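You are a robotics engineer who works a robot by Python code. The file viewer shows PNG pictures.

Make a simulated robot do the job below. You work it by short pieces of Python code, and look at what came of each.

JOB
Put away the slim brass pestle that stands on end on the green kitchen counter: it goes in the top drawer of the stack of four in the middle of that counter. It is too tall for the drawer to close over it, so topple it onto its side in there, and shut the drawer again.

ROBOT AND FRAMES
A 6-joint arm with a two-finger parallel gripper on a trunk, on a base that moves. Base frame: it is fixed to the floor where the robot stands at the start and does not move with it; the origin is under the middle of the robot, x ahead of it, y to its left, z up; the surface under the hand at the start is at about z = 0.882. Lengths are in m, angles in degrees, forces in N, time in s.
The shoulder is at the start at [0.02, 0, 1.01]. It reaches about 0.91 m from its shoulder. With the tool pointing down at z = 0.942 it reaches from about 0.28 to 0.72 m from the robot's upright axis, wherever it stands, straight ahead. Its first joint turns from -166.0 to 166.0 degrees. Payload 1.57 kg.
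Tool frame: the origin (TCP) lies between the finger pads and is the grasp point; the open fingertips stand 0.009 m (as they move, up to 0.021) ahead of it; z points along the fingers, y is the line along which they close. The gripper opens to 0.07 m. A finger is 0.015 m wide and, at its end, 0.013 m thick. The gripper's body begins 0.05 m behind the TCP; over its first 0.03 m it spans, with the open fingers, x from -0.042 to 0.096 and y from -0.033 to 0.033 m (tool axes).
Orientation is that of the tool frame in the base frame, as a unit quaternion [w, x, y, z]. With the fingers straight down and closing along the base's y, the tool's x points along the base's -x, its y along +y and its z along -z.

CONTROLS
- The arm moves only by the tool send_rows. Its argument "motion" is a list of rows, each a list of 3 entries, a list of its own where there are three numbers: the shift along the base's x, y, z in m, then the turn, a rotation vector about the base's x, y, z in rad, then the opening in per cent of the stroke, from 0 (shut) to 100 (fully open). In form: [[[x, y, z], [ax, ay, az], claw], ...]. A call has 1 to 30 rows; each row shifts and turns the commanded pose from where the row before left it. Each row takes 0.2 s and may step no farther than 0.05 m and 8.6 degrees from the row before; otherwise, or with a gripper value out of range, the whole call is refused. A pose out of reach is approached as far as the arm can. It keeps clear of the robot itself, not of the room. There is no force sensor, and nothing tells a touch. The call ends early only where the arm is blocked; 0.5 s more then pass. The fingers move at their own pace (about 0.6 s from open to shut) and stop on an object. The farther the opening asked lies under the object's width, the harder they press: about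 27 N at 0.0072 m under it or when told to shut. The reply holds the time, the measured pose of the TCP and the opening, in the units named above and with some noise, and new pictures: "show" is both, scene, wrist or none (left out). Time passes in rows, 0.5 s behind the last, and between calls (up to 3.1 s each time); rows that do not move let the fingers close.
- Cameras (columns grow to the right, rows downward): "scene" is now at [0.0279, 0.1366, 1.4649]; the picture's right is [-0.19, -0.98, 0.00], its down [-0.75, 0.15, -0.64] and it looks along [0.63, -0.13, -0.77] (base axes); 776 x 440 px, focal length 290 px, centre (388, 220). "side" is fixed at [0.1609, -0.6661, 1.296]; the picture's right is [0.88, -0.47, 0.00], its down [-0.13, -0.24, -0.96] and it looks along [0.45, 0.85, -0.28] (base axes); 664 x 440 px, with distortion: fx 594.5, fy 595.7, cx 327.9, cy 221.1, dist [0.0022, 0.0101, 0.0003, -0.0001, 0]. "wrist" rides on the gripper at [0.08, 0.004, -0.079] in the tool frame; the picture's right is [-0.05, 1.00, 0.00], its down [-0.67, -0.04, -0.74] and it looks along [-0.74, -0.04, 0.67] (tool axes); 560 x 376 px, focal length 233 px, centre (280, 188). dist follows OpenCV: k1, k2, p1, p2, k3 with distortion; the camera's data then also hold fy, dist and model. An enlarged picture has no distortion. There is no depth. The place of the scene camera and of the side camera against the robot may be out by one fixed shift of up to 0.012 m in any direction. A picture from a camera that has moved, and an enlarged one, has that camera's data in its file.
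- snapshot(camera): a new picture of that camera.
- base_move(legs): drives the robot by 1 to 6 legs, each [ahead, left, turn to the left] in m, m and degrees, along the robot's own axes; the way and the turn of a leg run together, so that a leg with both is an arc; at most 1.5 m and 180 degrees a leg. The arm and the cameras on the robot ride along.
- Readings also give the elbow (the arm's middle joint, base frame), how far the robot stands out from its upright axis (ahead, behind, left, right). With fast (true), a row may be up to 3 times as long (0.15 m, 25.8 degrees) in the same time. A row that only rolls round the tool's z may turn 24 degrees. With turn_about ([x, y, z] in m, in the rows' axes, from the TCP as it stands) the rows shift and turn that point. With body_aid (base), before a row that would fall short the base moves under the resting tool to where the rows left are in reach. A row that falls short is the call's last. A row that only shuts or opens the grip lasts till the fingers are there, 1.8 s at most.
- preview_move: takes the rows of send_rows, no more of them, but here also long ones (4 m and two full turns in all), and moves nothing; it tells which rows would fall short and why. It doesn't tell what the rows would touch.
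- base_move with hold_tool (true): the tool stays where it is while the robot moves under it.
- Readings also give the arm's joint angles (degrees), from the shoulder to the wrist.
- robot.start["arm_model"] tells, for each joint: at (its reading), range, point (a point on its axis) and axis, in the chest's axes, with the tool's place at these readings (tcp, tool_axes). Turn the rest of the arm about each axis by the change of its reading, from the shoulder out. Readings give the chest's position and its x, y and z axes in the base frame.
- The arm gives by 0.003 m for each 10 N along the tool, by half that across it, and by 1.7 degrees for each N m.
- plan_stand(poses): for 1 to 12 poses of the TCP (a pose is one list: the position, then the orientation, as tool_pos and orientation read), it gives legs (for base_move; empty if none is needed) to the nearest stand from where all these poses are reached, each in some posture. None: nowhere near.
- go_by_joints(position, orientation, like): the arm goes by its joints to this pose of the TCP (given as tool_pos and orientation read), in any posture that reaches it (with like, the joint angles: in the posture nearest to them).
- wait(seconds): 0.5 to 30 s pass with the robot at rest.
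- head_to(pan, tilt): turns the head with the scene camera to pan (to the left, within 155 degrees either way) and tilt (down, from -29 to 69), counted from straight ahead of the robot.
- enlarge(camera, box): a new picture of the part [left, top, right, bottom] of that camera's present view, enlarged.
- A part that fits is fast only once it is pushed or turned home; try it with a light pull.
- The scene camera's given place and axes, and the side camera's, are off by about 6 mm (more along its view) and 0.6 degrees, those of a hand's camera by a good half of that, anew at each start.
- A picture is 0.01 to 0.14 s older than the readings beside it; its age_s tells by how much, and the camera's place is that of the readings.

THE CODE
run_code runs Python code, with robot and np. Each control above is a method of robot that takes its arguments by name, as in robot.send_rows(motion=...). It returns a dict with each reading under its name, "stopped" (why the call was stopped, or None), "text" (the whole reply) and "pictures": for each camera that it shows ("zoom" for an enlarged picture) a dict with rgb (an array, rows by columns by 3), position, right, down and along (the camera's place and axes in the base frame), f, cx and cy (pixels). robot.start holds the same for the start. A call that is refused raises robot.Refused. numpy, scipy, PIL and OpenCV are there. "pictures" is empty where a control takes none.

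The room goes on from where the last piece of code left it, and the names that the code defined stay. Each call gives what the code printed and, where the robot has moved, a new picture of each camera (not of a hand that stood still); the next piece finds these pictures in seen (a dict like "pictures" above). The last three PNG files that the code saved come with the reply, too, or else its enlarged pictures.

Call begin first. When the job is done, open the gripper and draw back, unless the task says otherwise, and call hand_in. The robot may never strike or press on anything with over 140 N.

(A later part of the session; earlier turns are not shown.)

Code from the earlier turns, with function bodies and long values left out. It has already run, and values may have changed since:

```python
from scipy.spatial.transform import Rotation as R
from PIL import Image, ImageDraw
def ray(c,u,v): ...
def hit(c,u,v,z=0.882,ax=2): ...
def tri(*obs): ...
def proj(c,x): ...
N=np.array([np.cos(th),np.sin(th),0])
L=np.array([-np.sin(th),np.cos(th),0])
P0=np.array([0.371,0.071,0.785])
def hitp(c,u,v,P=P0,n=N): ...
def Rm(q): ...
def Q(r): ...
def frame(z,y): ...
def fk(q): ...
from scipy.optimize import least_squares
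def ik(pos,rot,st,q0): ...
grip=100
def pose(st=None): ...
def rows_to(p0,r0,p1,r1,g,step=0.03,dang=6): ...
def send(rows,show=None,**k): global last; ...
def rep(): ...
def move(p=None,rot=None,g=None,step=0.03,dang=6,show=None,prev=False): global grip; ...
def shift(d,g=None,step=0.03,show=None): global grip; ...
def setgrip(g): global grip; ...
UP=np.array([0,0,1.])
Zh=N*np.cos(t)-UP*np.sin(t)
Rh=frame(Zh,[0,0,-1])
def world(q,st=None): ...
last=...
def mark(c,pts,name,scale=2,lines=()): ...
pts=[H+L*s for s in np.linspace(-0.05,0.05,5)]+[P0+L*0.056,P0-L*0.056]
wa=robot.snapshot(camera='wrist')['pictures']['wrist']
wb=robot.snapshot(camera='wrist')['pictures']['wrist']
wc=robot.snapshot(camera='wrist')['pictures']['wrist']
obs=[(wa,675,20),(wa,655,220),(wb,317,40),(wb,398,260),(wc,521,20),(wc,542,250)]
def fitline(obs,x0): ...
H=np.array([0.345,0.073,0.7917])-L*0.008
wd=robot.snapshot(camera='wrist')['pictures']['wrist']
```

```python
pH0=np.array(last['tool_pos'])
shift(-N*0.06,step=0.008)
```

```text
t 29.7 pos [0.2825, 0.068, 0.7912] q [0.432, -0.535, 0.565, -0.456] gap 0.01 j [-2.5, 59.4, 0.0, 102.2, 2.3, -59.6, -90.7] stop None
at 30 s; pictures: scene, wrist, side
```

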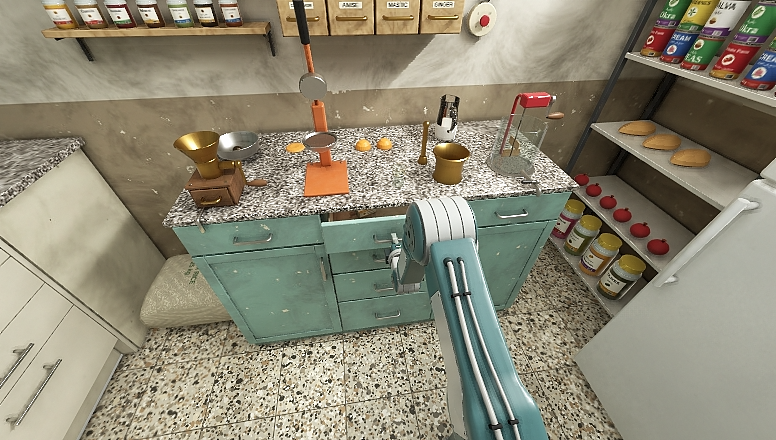

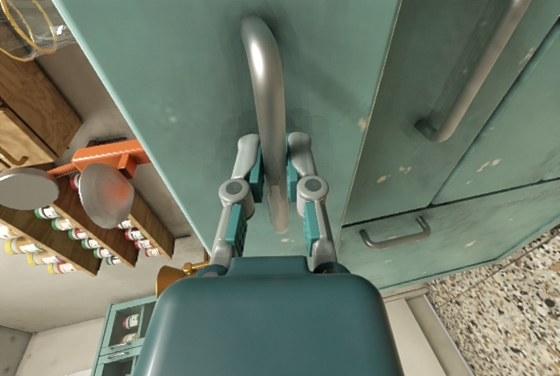

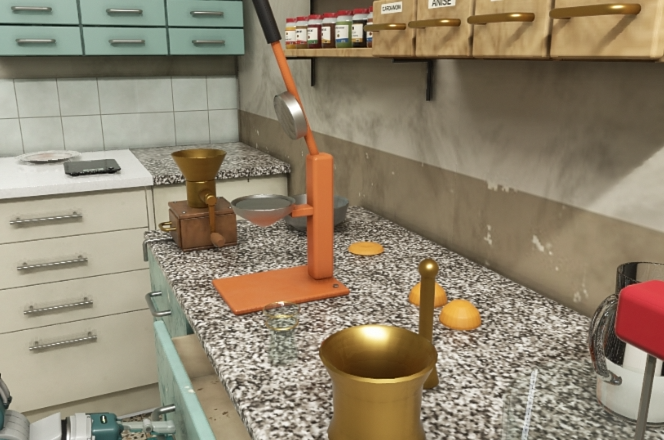

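```python
shift(-N*0.16,step=0.012)
print(pH0-np.array(last['tool_pos']))
```

```text
t 32.9 pos [0.1228, 0.0769, 0.7911] q [0.432, -0.535, 0.565, -0.456] gap 0.01 j [-3.4, 53.9, 0.0, 131.3, 3.0, -83.1, -89.7] stop None
[ 0.2177 -0.0129 -0.0008]
at 33 s; pictures: scene, wrist, side
```

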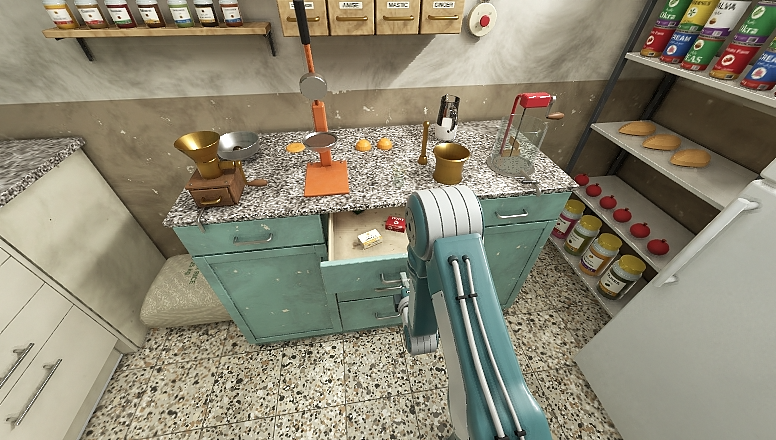

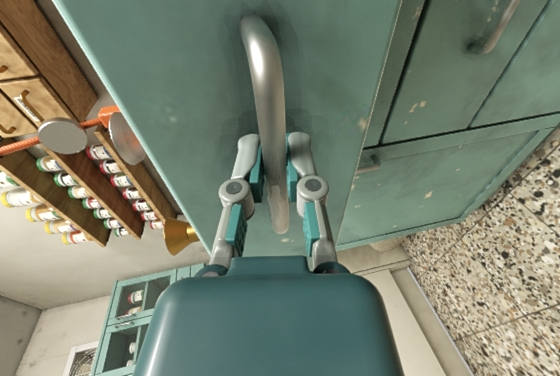

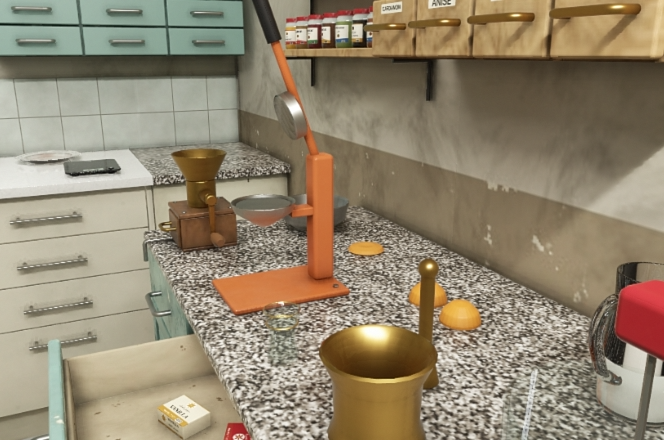

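```python
shift(-N*0.04,step=0.008)
pH1=np.array(last['tool_pos']);print('open by',(pH0-pH1)@N)
setgrip(65)
shift(-Zh*0.045,step=0.015)
print(robot.enlarge(camera='scene',box=[300,190,480,300])['text'])
```

```text
t 34.2 pos [0.0835, 0.0795, 0.7907] q [0.433, -0.535, 0.564, -0.456] gap 0.01 j [-3.9, 54.2, 0.0, 137.4, 3.3, -89.6, -89.3] stop None
open by 0.2574621458751004
t 35.2 pos [0.082, 0.0781, 0.7931] q [0.433, -0.534, 0.564, -0.458] gap 0.0452 j [-3.9, 54.0, 0.0, 137.7, 3.3, -89.9, -89.4] stop None
t 36.5 pos [0.0371, 0.0806, 0.8042] q [0.432, -0.535, 0.564, -0.457] gap 0.0452 j [-4.3, 53.4, 0.0, 145.1, 3.8, -96.6, -88.8] stop None
4.00 times; it has an f, cx and cy of its own
at 36 s; pictures: scene, wrist, side, 044_zoom.png
```

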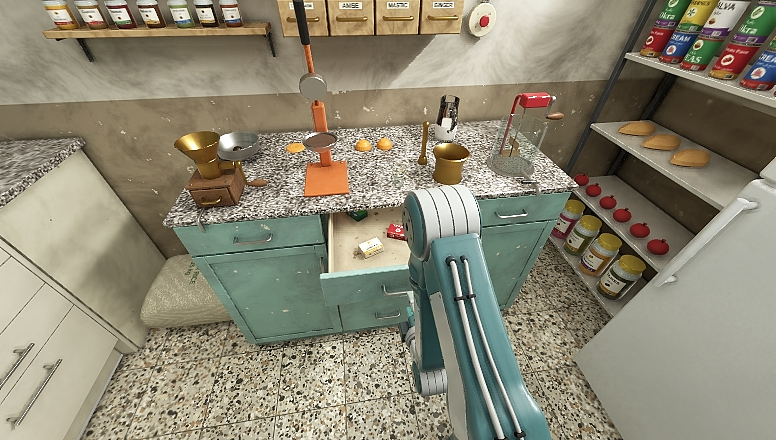

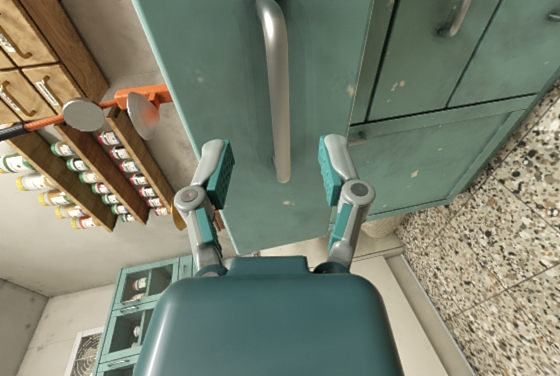

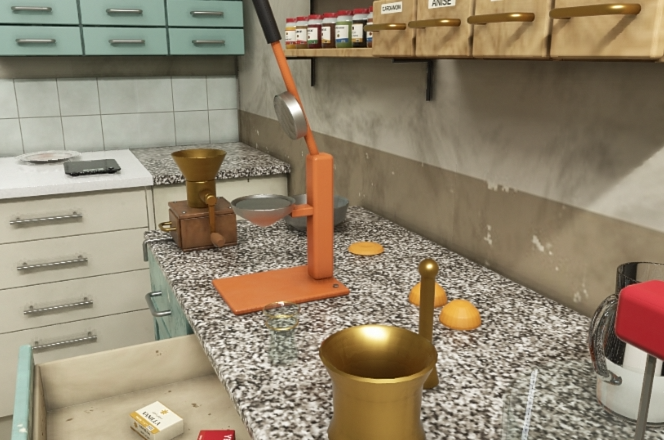

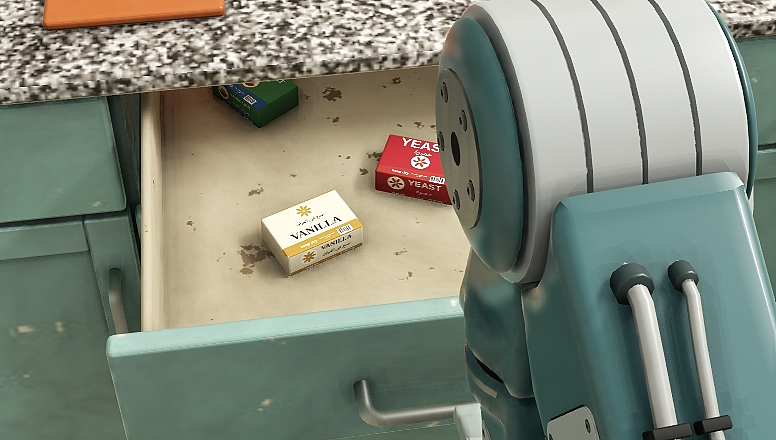

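```python
def tiltR(deg,ydir,fw=N):
    t=np.radians(deg); return frame(fw*np.cos(t)-UP*np.sin(t),ydir)
def check(p1,r1,n=6,p0=None,r0=None,q=None,st=None):
    st=st or last
    if p0 is None: p0,r0=pose()
    q=q if q is not None else last['joint angles']
    for s in np.linspace(0,1,n):
        rr=R.from_rotvec((r1*r0.inv()).as_rotvec()*s)*r0
        q,e=ik(p0+(np.array(p1)-p0)*s,rr,st,q);print(q,e)
    return q
R1=tiltR(45,[0,0,-1]);p1=np.array([0.04,0.08,0.90])
q=check(p1,R1)
Rdown=frame(-UP,L)
p2=np.array([0.15,0.06,1.06])
q2,e=ik(p2,Rdown,last,[0,20,0,100,0,60,0]);print(q2,e)
path=np.array([world(q+(q2-q)*s)[0] for s in np.linspace(0,1,8)]);print(path)
move(p1,R1,prev=True)
```

```text
[ -4.5  53.5   0.  145.2   4.1 -96.6 -88.7] 0.0
[ -4.4  45.    0.  147.    3.9 -83.6 -89.2] 0.0048
[ -4.4  36.1   0.  147.    4.1 -67.5 -89.9] 0.0124
[ -4.1  27.    0.  147.    4.2 -51.1 -90.6] 0.0109
[ -3.8  19.4   0.  147.    4.4 -37.8 -91.3] 0.0022
[ -3.6  13.6   0.  144.7   5.6 -23.4 -92.9] 0.0
[-0.6 24.2  0.  83.7  0.  72.1  0.2] 0.0
[[0.04   0.08   0.8998]
 [0.0718 0.0813 0.9057]
 [0.0987 0.0811 0.9179]
 [0.1203 0.0794 0.9361]
 [0.1363 0.0761 0.9599]
 [0.1467 0.0714 0.9888]
 [0.1512 0.0658 1.0224]
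 [0.1499 0.0596 1.06  ]]
would fall short: row 1, 2, 3, 4, 5, 6 (row 1: joint 3 at its end (1 is at the shoulder); short by 0.004 m and 1.0 degrees; another posture of the arm reaches the last pose; with body_aid the robot looks for a place from which the rows are in reach)
at 36 s; pictures: scene, wrist, side
```

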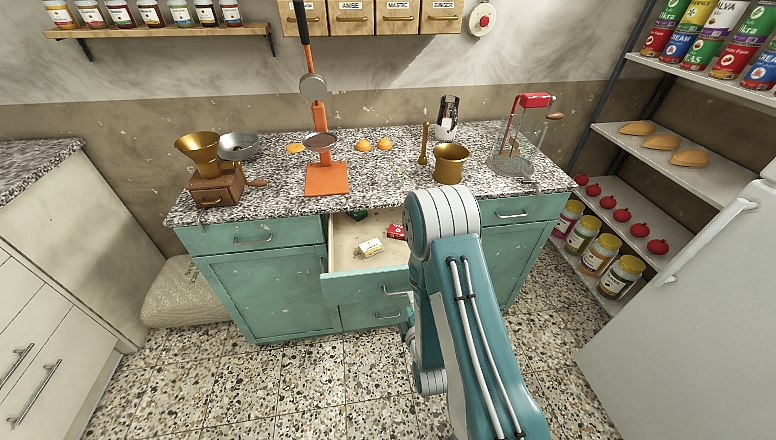

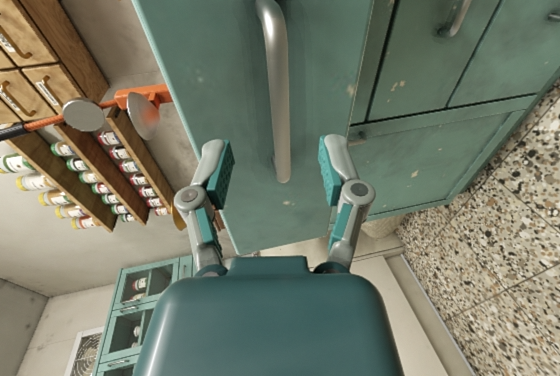

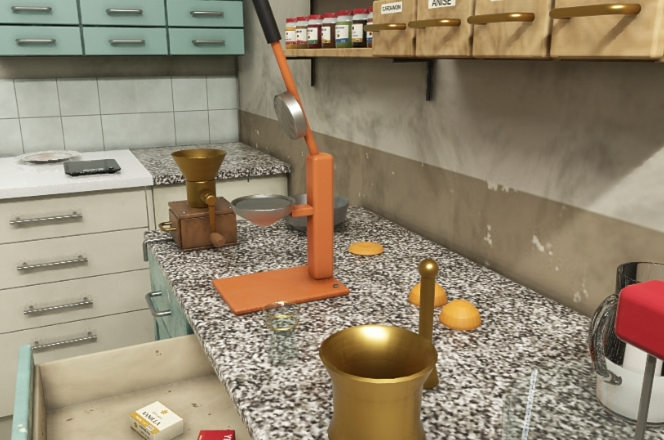

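```python
last=robot.base_move(legs=[[-0.07,0,0]]);rep();print(last['robot x, y, heading'])
R1=tiltR(35,[0,0,-1]);p1=np.array([0.03,0.085,0.97])
q=check(p1,R1)
pv=robot.preview_move(motion=rows_to(*pose(),p1,R1,grip))['text'];print(pv)
if 'fall short:' not in pv:
    move(p1,R1)
    p2=np.array([0.14,0.06,1.06])
    q2,e=ik(p2,Rdown,last,[0,20,0,100,0,60,0]);print(q2,e)
    last=robot.go_by_joints(position=list(map(float,p2)),orientation=Q(Rdown),like=list(map(float,q2)));rep()
    setgrip(100)
```

```text
t 37.6 pos [-0.0307, 0.0843, 0.802] q [0.432, -0.535, 0.564, -0.457] gap 0.0452 j [-4.3, 53.4, 0.0, 145.0, 3.8, -96.6, -88.8] stop None
[-0.472, 0.0951, -3.4]
[ -4.4  53.9   0.  144.8   3.9 -96.6 -88.8] 0.0
[ -4.3  43.    0.  146.6   3.7 -82.9 -89.4] 0.0
[ -4.2  32.4   0.  146.7   3.8 -67.9 -90.1] 0.0
[ -4.1  23.1   0.  145.    4.2 -52.4 -91. ] 0.0
[ -4.   15.7   0.  141.7   5.1 -37.1 -92.3] 0.0
[ -3.9  10.2   0.  137.    7.5 -22.4 -94.9] 0.0
would fall short: row 2 (row 2: joint 3 at its end (1 is at the shoulder); short by 0.02 m and 3.0 degrees; another posture of the arm reaches the last pose; with body_aid the robot looks for a place from which the rows are in reach)
at 38 s; pictures: scene, wrist, side
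```

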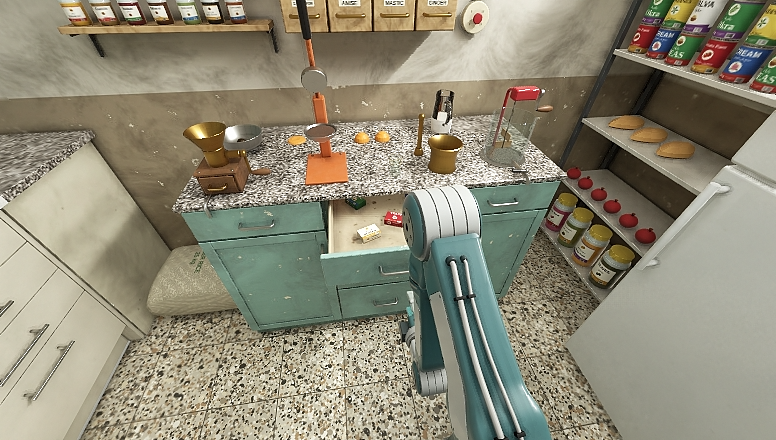

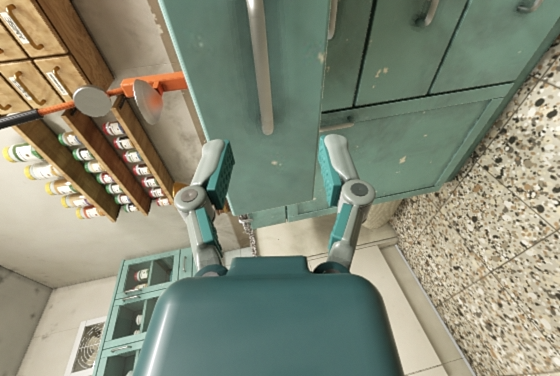

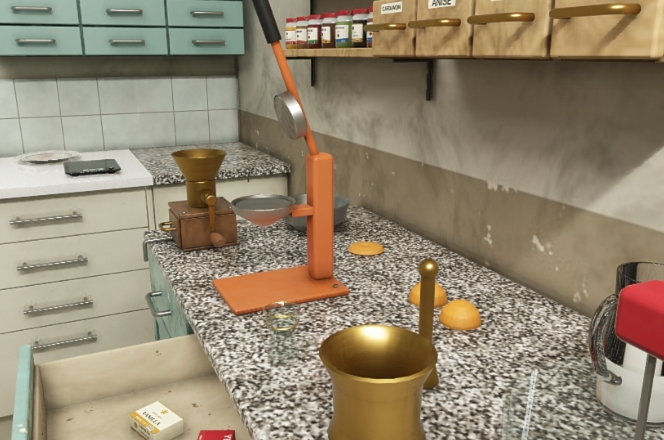

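```python
shift(N*0.05)
R1=tiltR(35,[0,0,-1]);p1=np.array([0.06,0.085,0.98])
pv=robot.preview_move(motion=rows_to(*pose(),p1,R1,grip))['text'];print(pv)
if 'fall short:' not in pv:
    move(p1,R1)
    p2=np.array([0.14,0.06,1.06])
    q2,e=ik(p2,Rdown,last,[0,20,0,100,0,60,0]);print(q2,e)
    last=robot.go_by_joints(position=list(map(float,p2)),orientation=Q(Rdown),like=list(map(float,q2)));rep()
    setgrip(100)
```

```text
t 38.5 pos [0.0198, 0.0808, 0.8026] q [0.432, -0.535, 0.564, -0.457] gap 0.0452 j [-3.6, 51.9, 0.0, 137.8, 3.1, -87.8, -89.5] stop None
every row is in reach
t 40.4 pos [0.0597, 0.088, 0.9772] q [0.32, -0.609, 0.643, -0.336] gap 0.0452 j [-4.4, 12.5, 0.0, 131.5, 9.8, -19.4, -96.8] stop None
[-0.5 34.6  0.  67.1  0.  78.2  0.1] 0.0
t 43.4 pos [0.1401, 0.0597, 1.0605] q [0.001, 0.028, 1.0, -0.001] gap 0.0452 j [-0.5, 34.0, 0.0, 67.9, 0.0, 78.0, 0.3] stop None
t 44.2 pos [0.1402, 0.0596, 1.0609] q [0.0, 0.028, 1.0, -0.001] gap 0.0701 j [-0.6, 34.0, 0.0, 67.7, -0.1, 78.1, 0.3] stop None
at 44 s; pictures: scene, wrist, side
```

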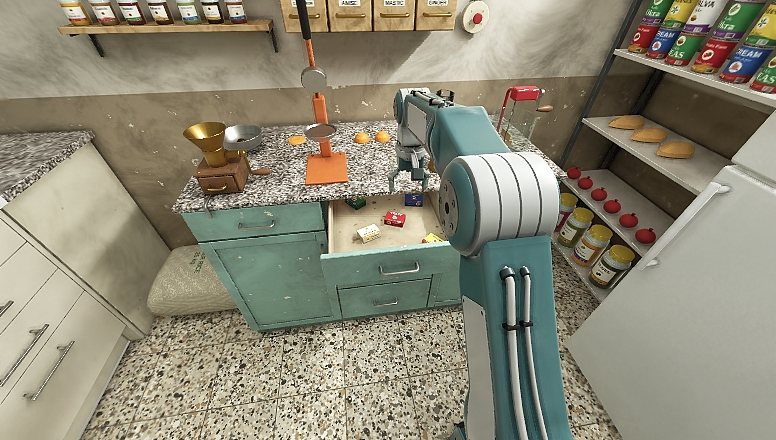

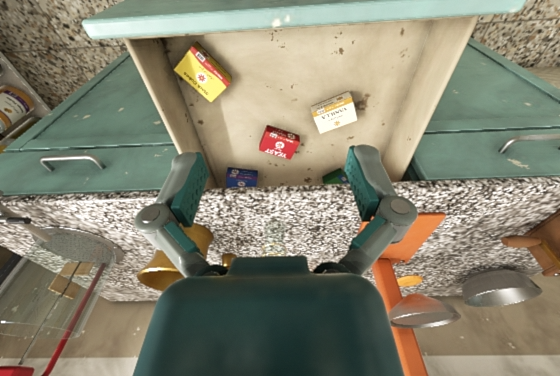

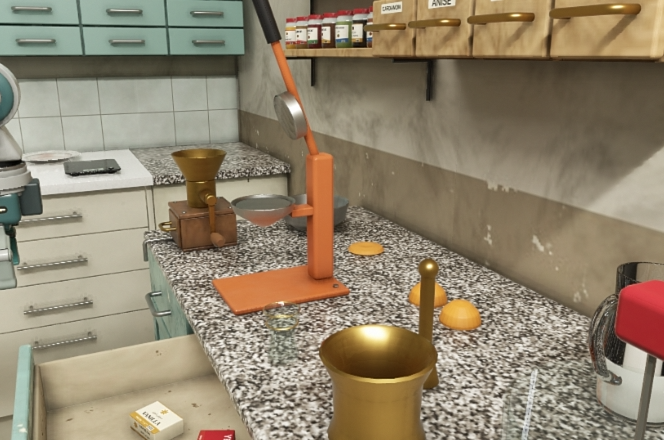

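```python
def snap(c='wrist'): return robot.snapshot(camera=c)['pictures'][c]
da=robot.enlarge(camera='wrist',box=[130,0,480,235])['pictures']['zoom']
move(np.array([0.17,0.17,1.0]),Rdown)
db=snap()
move(np.array([0.17,-0.03,1.0]),Rdown)
dc=snap()
mark(da,[],'da.png');mark(db,[],'db.png');mark(dc,[],'dc.png')
```

```text
t 45.8 pos [0.1699, 0.1688, 0.9993] q [0.0, 0.028, 1.0, -0.002] gap 0.0701 j [-10.6, 42.3, 0.0, 63.3, -0.1, 74.3, 10.4] stop None
t 47.6 pos [0.1699, -0.0278, 0.9999] q [-0.001, 0.025, 1.0, 0.003] gap 0.0701 j [7.4, 43.6, 0.0, 60.9, 0.2, 75.5, -8.1] stop None
at 48 s; pictures: scene, wrist, side, da.png, db.png, dc.png
```

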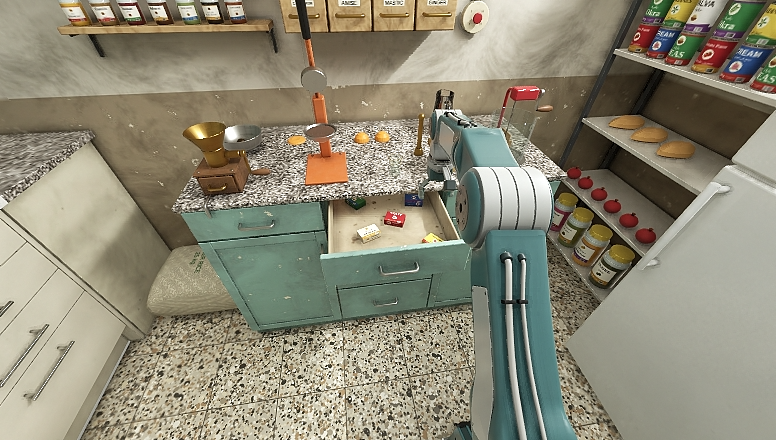

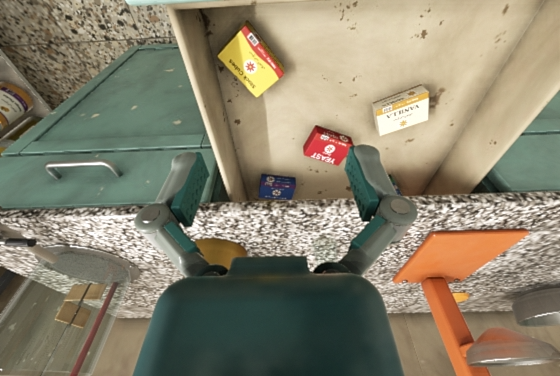

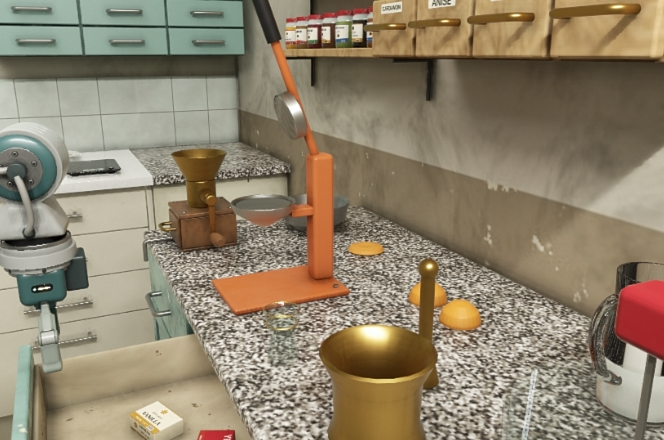

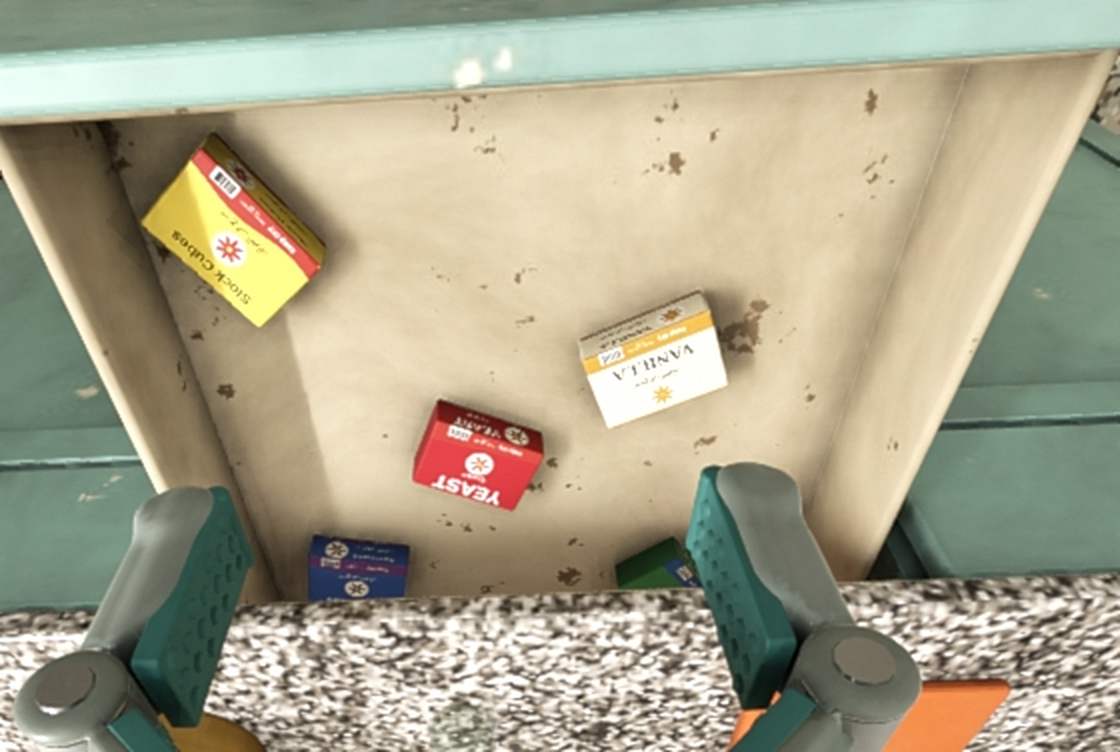

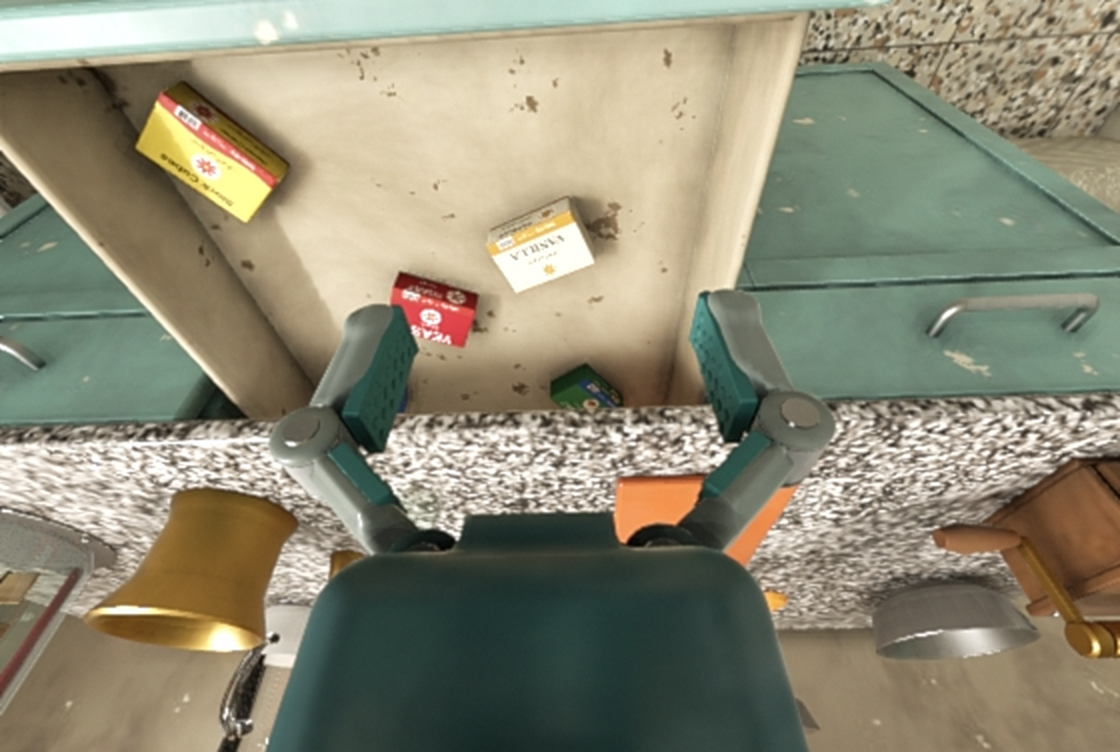

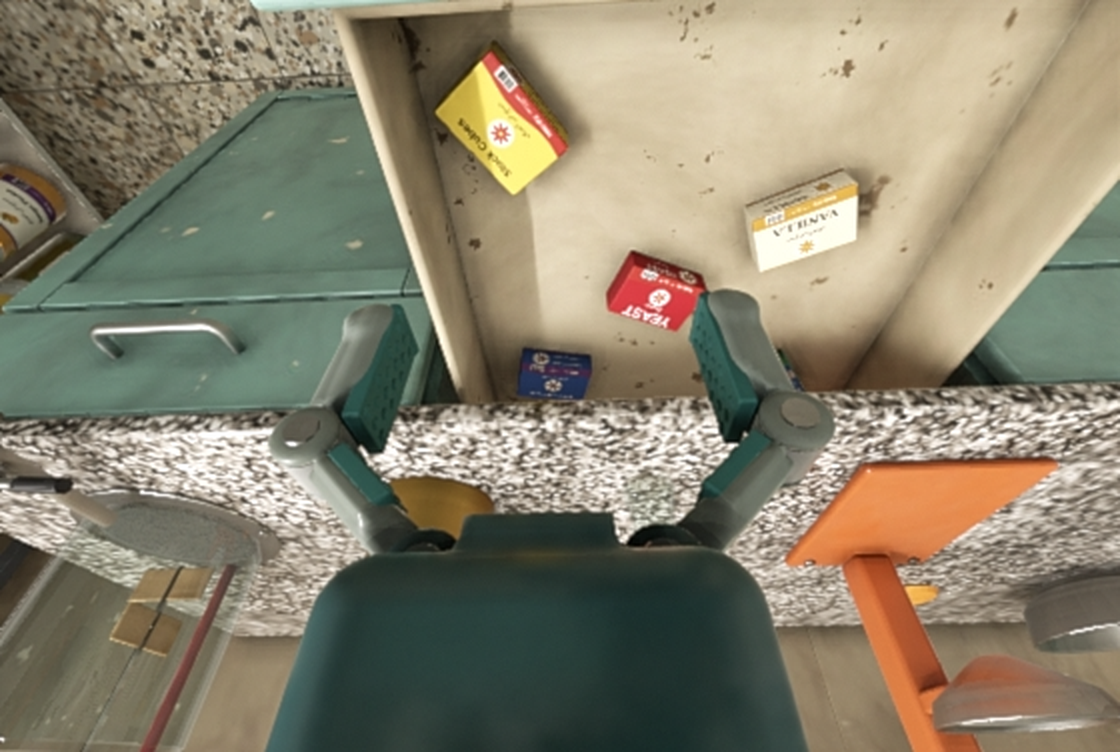

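```python
def T3(a,b,c):
    o=[(cam,p[0]/2,p[1]/2) for cam,p in ((da,a),(db,b),(dc,c)) if p is not None]
    return tri(*o)
print('stain1',T3((675,162),(531,103),(848,68)))
print('stain2',T3((871,101),(667,58),(1011,18)))
print('stain3',T3((226,391),(247,265),(475,243)))
print('stain4',T3((519,276),(437,186),(707,158)))
print('stain5',T3((810,397),(664,270),(904,250)))
print('van top',T3((727,384),(594,262),(856,239)),T3((609,428),(516,292),(760,271)))
print('van bot',T3((702,291),(569,197),(843,169)),T3((579,339),(489,228),(744,203)))
print('stock top',T3((259,326),(246,222),(514,194)),T3((320,266),(277,184),(567,147)))
print('stock bot',T3((325,246),(290,165),None))
print('yeast bot',T3((440,400),(399,272),(633,251)),T3((542,432),(478,293),None))
print('front spot',T3((468,72),(265,32),None))
zf=0.745
for nm,c,u,v in [('left floor edge',db,733,30),('left floor edge',db,690,260),('right floor edge',dc,410,40),('right floor edge',dc,470,320)]:
    print(nm,hit(c,u/2,v/2,zf))
for nm,c,u,v in [('front in',db,100,62),('front in',db,780,12),('front out',db,100,25)]:
    print(nm,hit(c,u/2,v/2,0.853))
```

```text
stain1 (array([0.1934, 0.1464, 0.7476]), [0.0007, 0.0006, 0.0005])
stain2 (array([0.1781, 0.2321, 0.7461]), [0.0004, 0.0003, 0.0002])
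stain3 (array([ 0.2884, -0.1089,  0.7493]), [0.0015, 0.0007, 0.0009])
stain4 (array([0.2413, 0.0687, 0.7443]), [0.0005, 0.0003, 0.0003])
stain5 (array([0.3328, 0.2385, 0.7462]), [0.0009, 0.0005, 0.0004])
van top (array([0.3018, 0.1798, 0.7706]), [0.0009, 0.0004, 0.0005]) (array([0.3235, 0.1147, 0.7712]), [0.0009, 0.0003, 0.0007])
van bot (array([0.2579, 0.165 , 0.7483]), [0.0003, 0.0002, 0.0005]) (array([0.2777, 0.0999, 0.7477]), [0.0016, 0.0006, 0.001])
stock top (array([ 0.2398, -0.0673,  0.7723]), [0.0014, 0.0006, 0.0008]) (array([ 0.2133, -0.028 ,  0.7732]), [0.0008, 0.0016, 0.001])
stock bot (array([ 0.2149, -0.0307,  0.7442]), [0.0, 0.0])
yeast bot (array([0.3067, 0.0168, 0.7524]), [0.0009, 0.0005, 0.0005]) (array([0.3412, 0.0755, 0.745 ]), [0.0005, 0.0005])
front spot (array([0.1231, 0.0568, 0.8552]), [0.0003, 0.0003])
left floor edge [0.1682 0.2699 0.745 ]
left floor edge [0.3258 0.2602 0.745 ]
right floor edge [ 0.153  -0.1152  0.745 ]
right floor edge [ 0.3707 -0.1332  0.745 ]
front in [ 0.1253 -0.0181  0.853 ]
front in [0.1388 0.2571 0.853 ]
front out [ 0.1139 -0.0076  0.853 ]
at 48 s; pictures: none, as the robot has not moved
```

```python
sc=seen['scene'];sd=seen['side']
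print('spice drawers lower front-left corner',tri((sc,288,40),(sd,373,55)))
yaw=np.radians(-12);F=np.array([np.cos(yaw),np.sin(yaw),0]);LF=np.array([-np.sin(yaw),np.cos(yaw),0])
Rp=tiltR(60,LF,F)
p1=np.array([0.05,0.0,1.16])
q=check(p1,Rp)
move(p1,Rp)
last=robot.base_move(legs=[[0.22,-0.03,0]]);rep();print(last['robot x, y, heading'],last['stands out'])
last=robot.head_to(pan=-15,tilt=62)
```

```text
spice drawers lower front-left corner (array([0.784 , 0.3348, 1.2753]), [0.0115, 0.0115])
[ 7.2 44.1  0.  60.3  0.3 75.8 -8. ] 0.0
[ 7.2 34.5  0.  71.8  0.6 67.8 -6.2] 0.0
[ 7.1 25.9  0.  80.9  0.6 61.2 -4.4] 0.0
[ 6.9 18.   0.  88.4  0.3 55.6 -2.3] 0.0
[ 6.6 10.5  0.  94.5 -0.4 51.   0.2] 0.0
[ 6.1  3.3  0.  99.6 -1.6 47.   3.1] 0.0
t 49.5 pos [0.0492, 0.0003, 1.1589] q [0.258, 0.102, 0.96, -0.028] gap 0.0701 j [6.4, 3.0, 0.0, 99.9, -1.5, 46.9, 2.9] stop None
t 51.4 pos [0.2687, -0.0453, 1.1593] q [0.258, 0.102, 0.96, -0.028] gap 0.0701 j [6.4, 3.1, 0.0, 99.9, -1.5, 47.0, 2.9] stop None
[-0.2548, 0.046, -3.5] [0.545, 0.362, 0.328, 0.33]
at 53 s; pictures: scene, wrist, side
```

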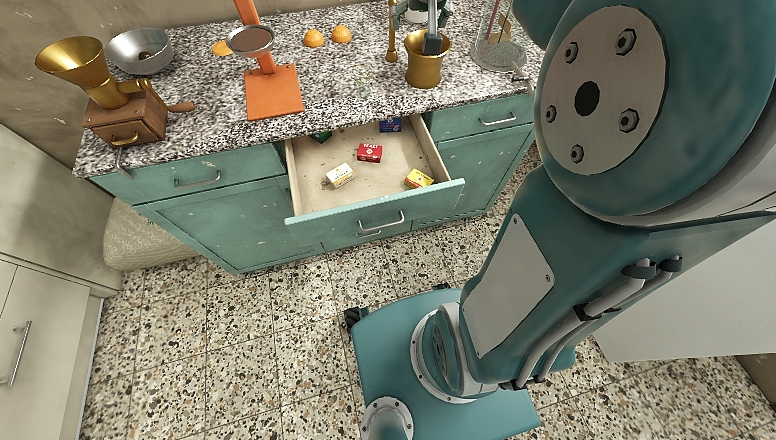

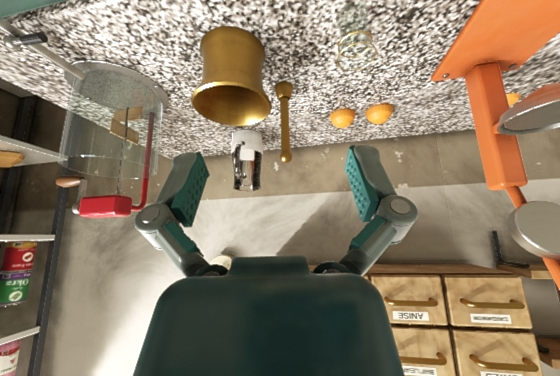

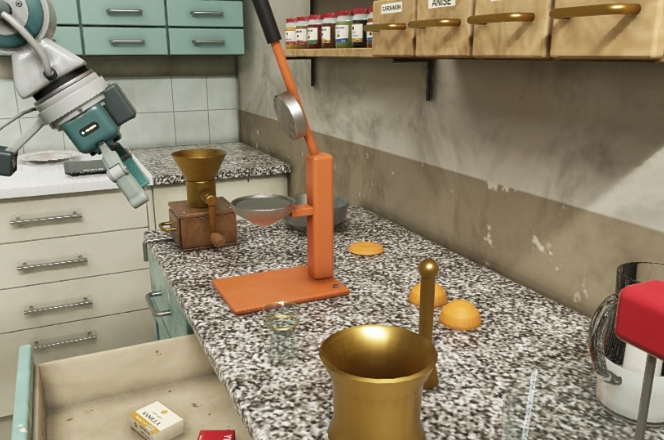

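```python
last=robot.base_move(legs=[[0.11,0,0]]);rep();print(last['robot x, y, heading'],last['stands out'])
last=robot.head_to(pan=-15,tilt=45)
PT=np.array([0.5934,-0.1115,1.0351])
Zp=Rp.as_matrix()[:,2]
move(PT-F*0.09+LF*0.07+UP*0.07,Rp)
pa=snap()
move(PT-F*0.09-LF*0.07+UP*0.07,Rp)
pb=snap()
move(PT-F*0.07+UP*0.05,Rp)
pc=snap()
pts=[PT,PT*[1,1,0]+UP*0.882]
mark(pa,pts,'pa.png');mark(pb,pts,'pb.png');mark(pc,pts,'pc.png')
```

```text
t 54.0 pos [0.378, -0.0534, 1.1587] q [0.258, 0.103, 0.96, -0.028] gap 0.0701 j [6.4, 3.1, 0.0, 99.9, -1.5, 47.0, 2.9] stop None
[-0.1446, 0.0377, -3.8] [0.545, 0.374, 0.328, 0.33]
t 56.9 pos [0.5186, -0.0237, 1.1073] q [0.257, 0.103, 0.961, -0.028] gap 0.0701 j [0.8, 26.1, 0.0, 76.9, -5.4, 47.4, 10.4] stop None
t 58.7 pos [0.4913, -0.1615, 1.1011] q [0.257, 0.099, 0.961, -0.027] gap 0.0701 j [15.6, 26.5, 0.0, 77.3, 5.1, 46.6, -10.1] stop None
t 60.2 pos [0.5264, -0.0961, 1.0868] q [0.257, 0.099, 0.961, -0.027] gap 0.0701 j [8.1, 29.2, 0.0, 75.3, -0.1, 45.5, 0.0] stop None
at 60 s; pictures: scene, wrist, side, pa.png, pb.png, pc.png
```

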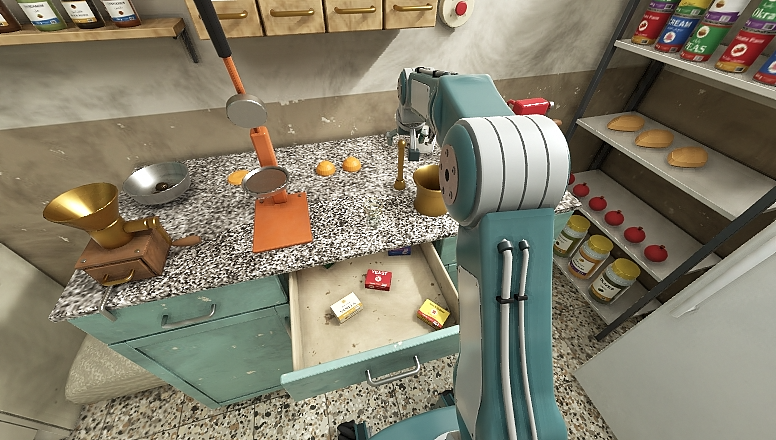

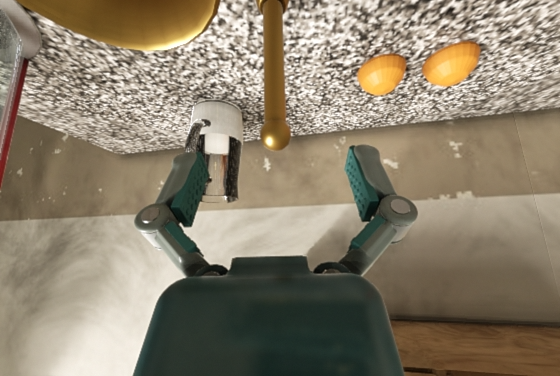

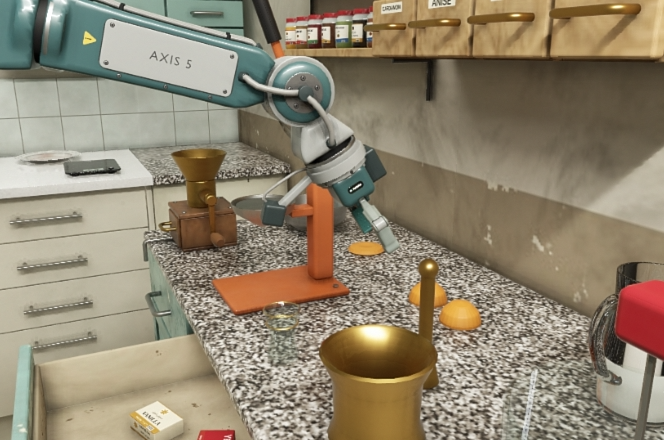

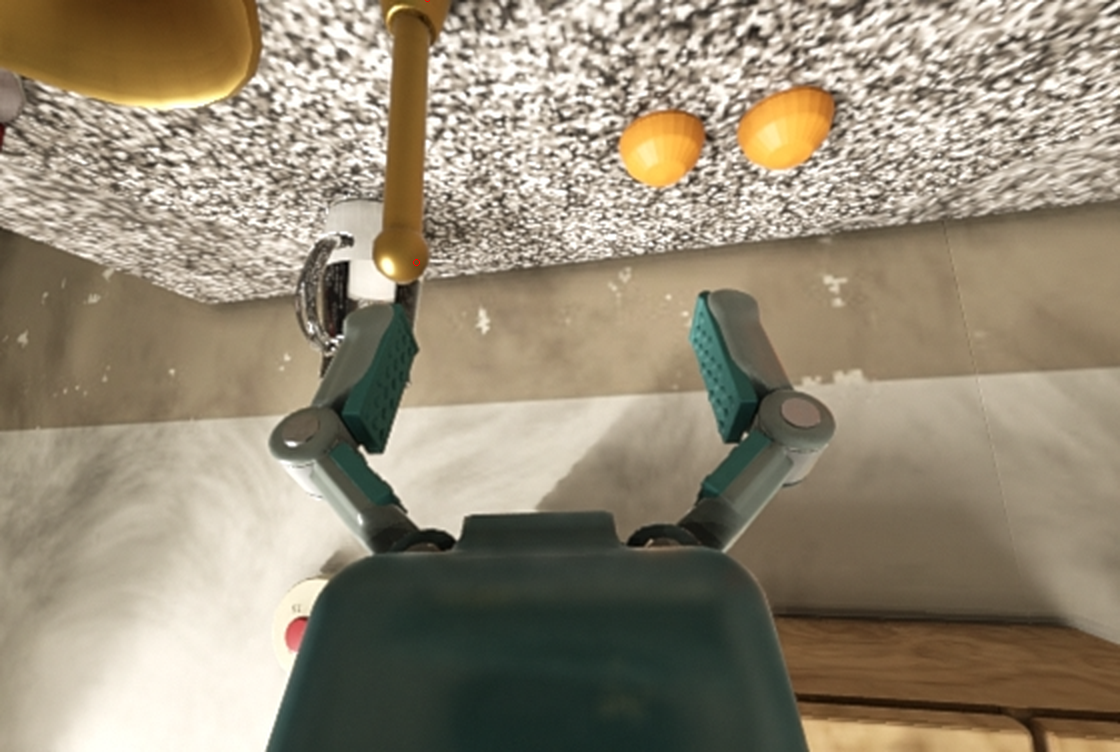

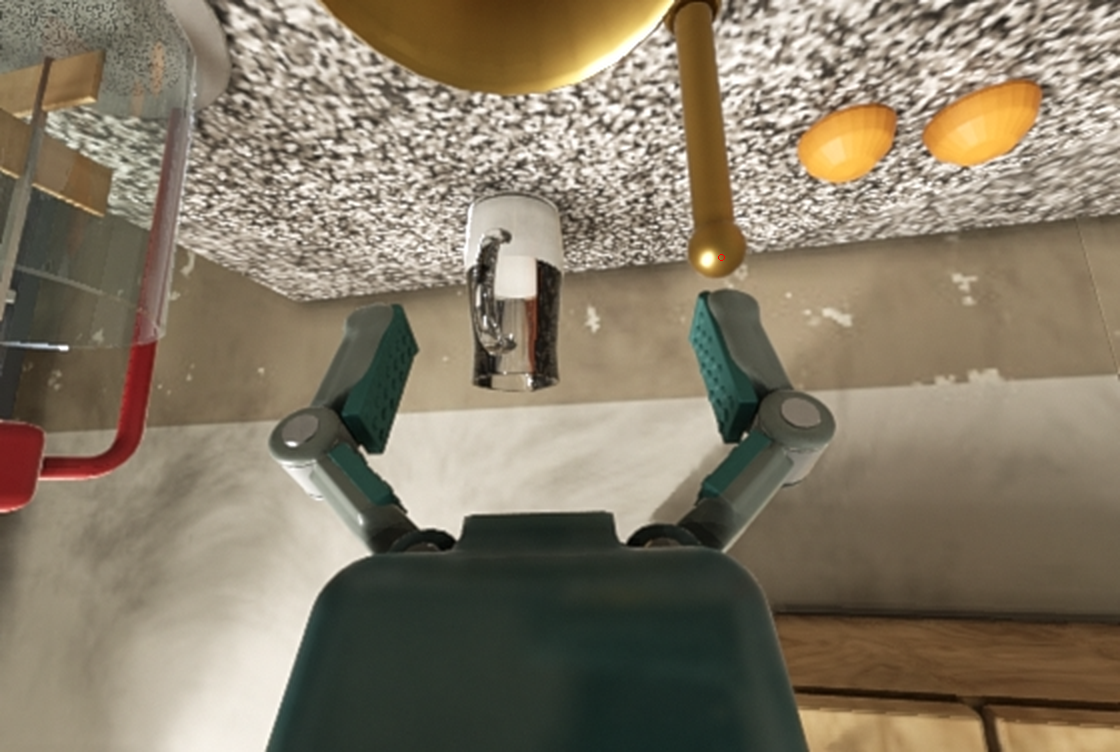

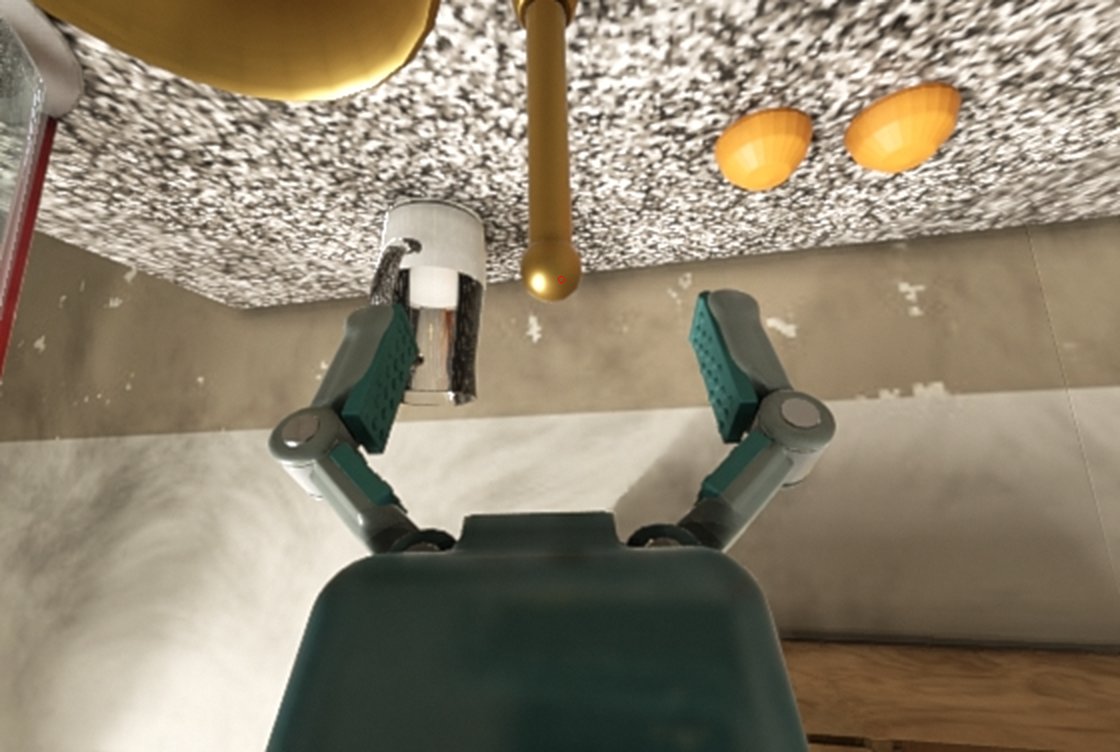

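```python
K,e=tri((pa,401/2,254/2),(pb,717/2,249/2),(pc,551/2,271/2));print(K,e)
for c,w in ((pa,56),(pb,58),(pc,59)):
    print('knob d',w/2/c['f']*((K-c['position'])@c['along']))
x=K-UP*0.03;print('shaft d',43/2/pc['f']*((x-pc['position'])@pc['along']), proj(pc,x)*2)
print('collar',tri((pa,411/2,22/2),(pb,693/2,12/2),(pc,545/2,8/2)))
# side-camera check: gripper vs pestle
sd=seen['side']
print(proj(sd,last['tool_pos']),proj(sd,K))
zs=robot.enlarge(camera='side',box=[250,150,470,300])['pictures']['zoom']
mark(zs,[np.array(last['tool_pos']),K,pc['position']],'zs.png')
# mortar rim on z=0.975
for c,pp in ((pc,[(40,10),(150,72),(300,100),(400,68),(437,10)]),):
    print(np.array([hit(c,u/2,v/2,0.977) for u,v in pp]))
```

```text
[ 0.5848 -0.1138  1.0348] [0.0003, 0.0002, 0.0003]
knob d 0.025412891125630045
knob d 0.025228345907879215
knob d 0.023363490840398245
shaft d 0.01760074722019304 [548.8983 202.2988]
collar (array([ 0.5833, -0.1135,  0.909 ]), [0.0009, 0.0009, 0.0004])
[375.9009 233.3882] [422.9001 271.0441]
[[ 0.4893 -0.2409  0.977 ]
 [ 0.5138 -0.2334  0.977 ]
 [ 0.5375 -0.1947  0.977 ]
 [ 0.5354 -0.1519  0.977 ]
 [ 0.5206 -0.1298  0.977 ]]
at 60 s; pictures: zs.png
```

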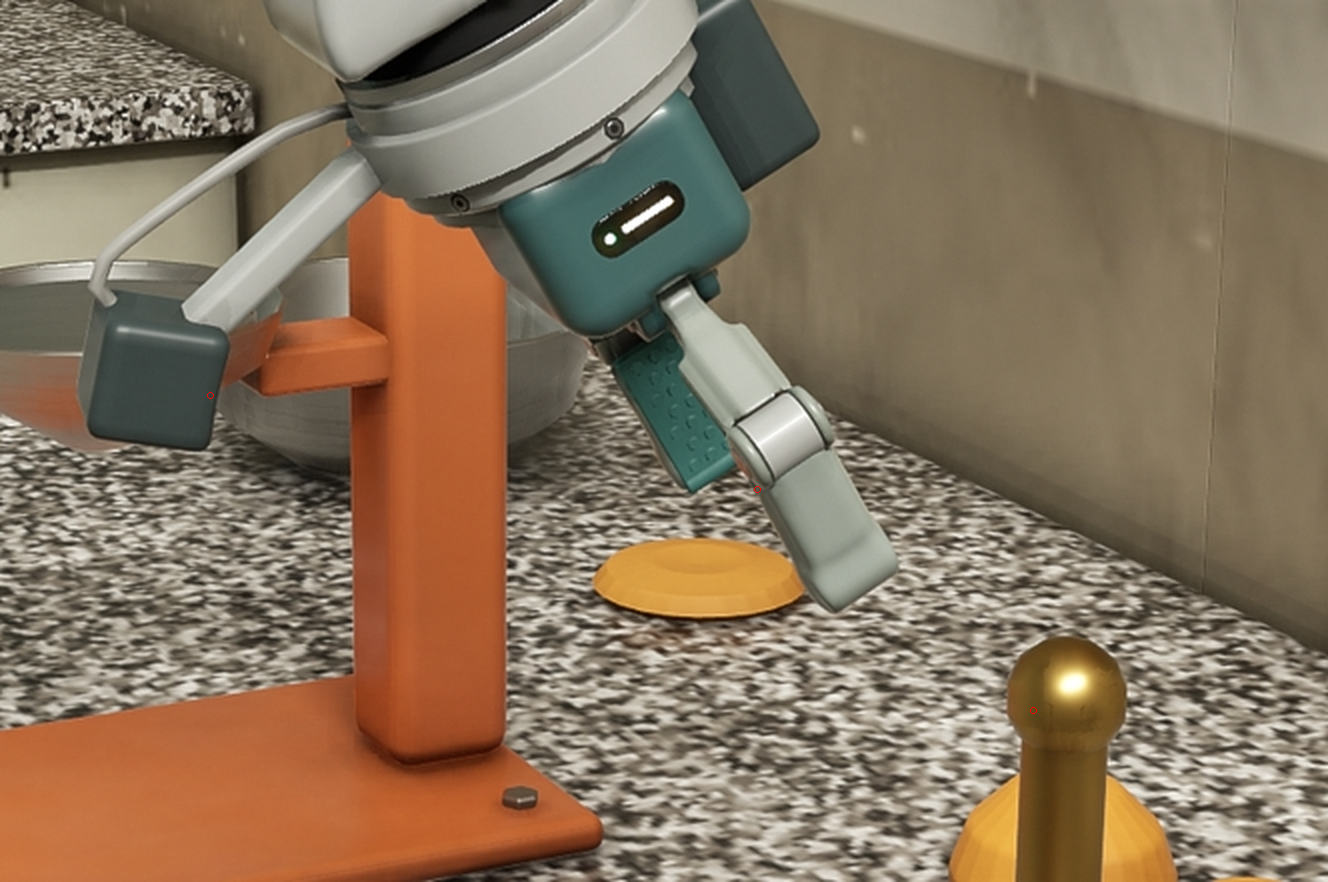

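```python
K2=K+F*0.002
G=K2-UP*0.034-Zp*0.003
move(G-Zp*0.075,Rp,g=75,step=0.02)
move(G-Zp*0.03,Rp,step=0.012)
move(G,Rp,step=0.008)
zs=robot.enlarge(camera='side',box=[320,200,500,340])['pictures']['zoom']
mark(zs,[np.array(last['tool_pos'])],'zs.png')
pw=snap();mark(pw,[np.array(last['tool_pos']),K,K-UP*0.034],'pw.png')
```

```text
t 61.2 pos [0.5478, -0.1067, 1.068] q [0.256, 0.104, 0.961, -0.026] gap 0.0527 j [8.7, 34.1, 0.0, 70.4, 0.3, 45.6, -0.2] stop None
t 62.4 pos [0.5698, -0.1111, 1.0305] q [0.26, 0.099, 0.96, -0.026] gap 0.0527 j [8.7, 39.3, 0.0, 67.7, 0.6, 42.7, -0.9] stop None
t 63.6 pos [0.5848, -0.1143, 1.0025] q [0.259, 0.103, 0.96, -0.028] gap 0.0527 j [8.6, 43.3, 0.0, 65.1, 0.1, 41.3, -0.1] stop None
at 64 s; pictures: scene, wrist, side, zs.png, pw.png
```

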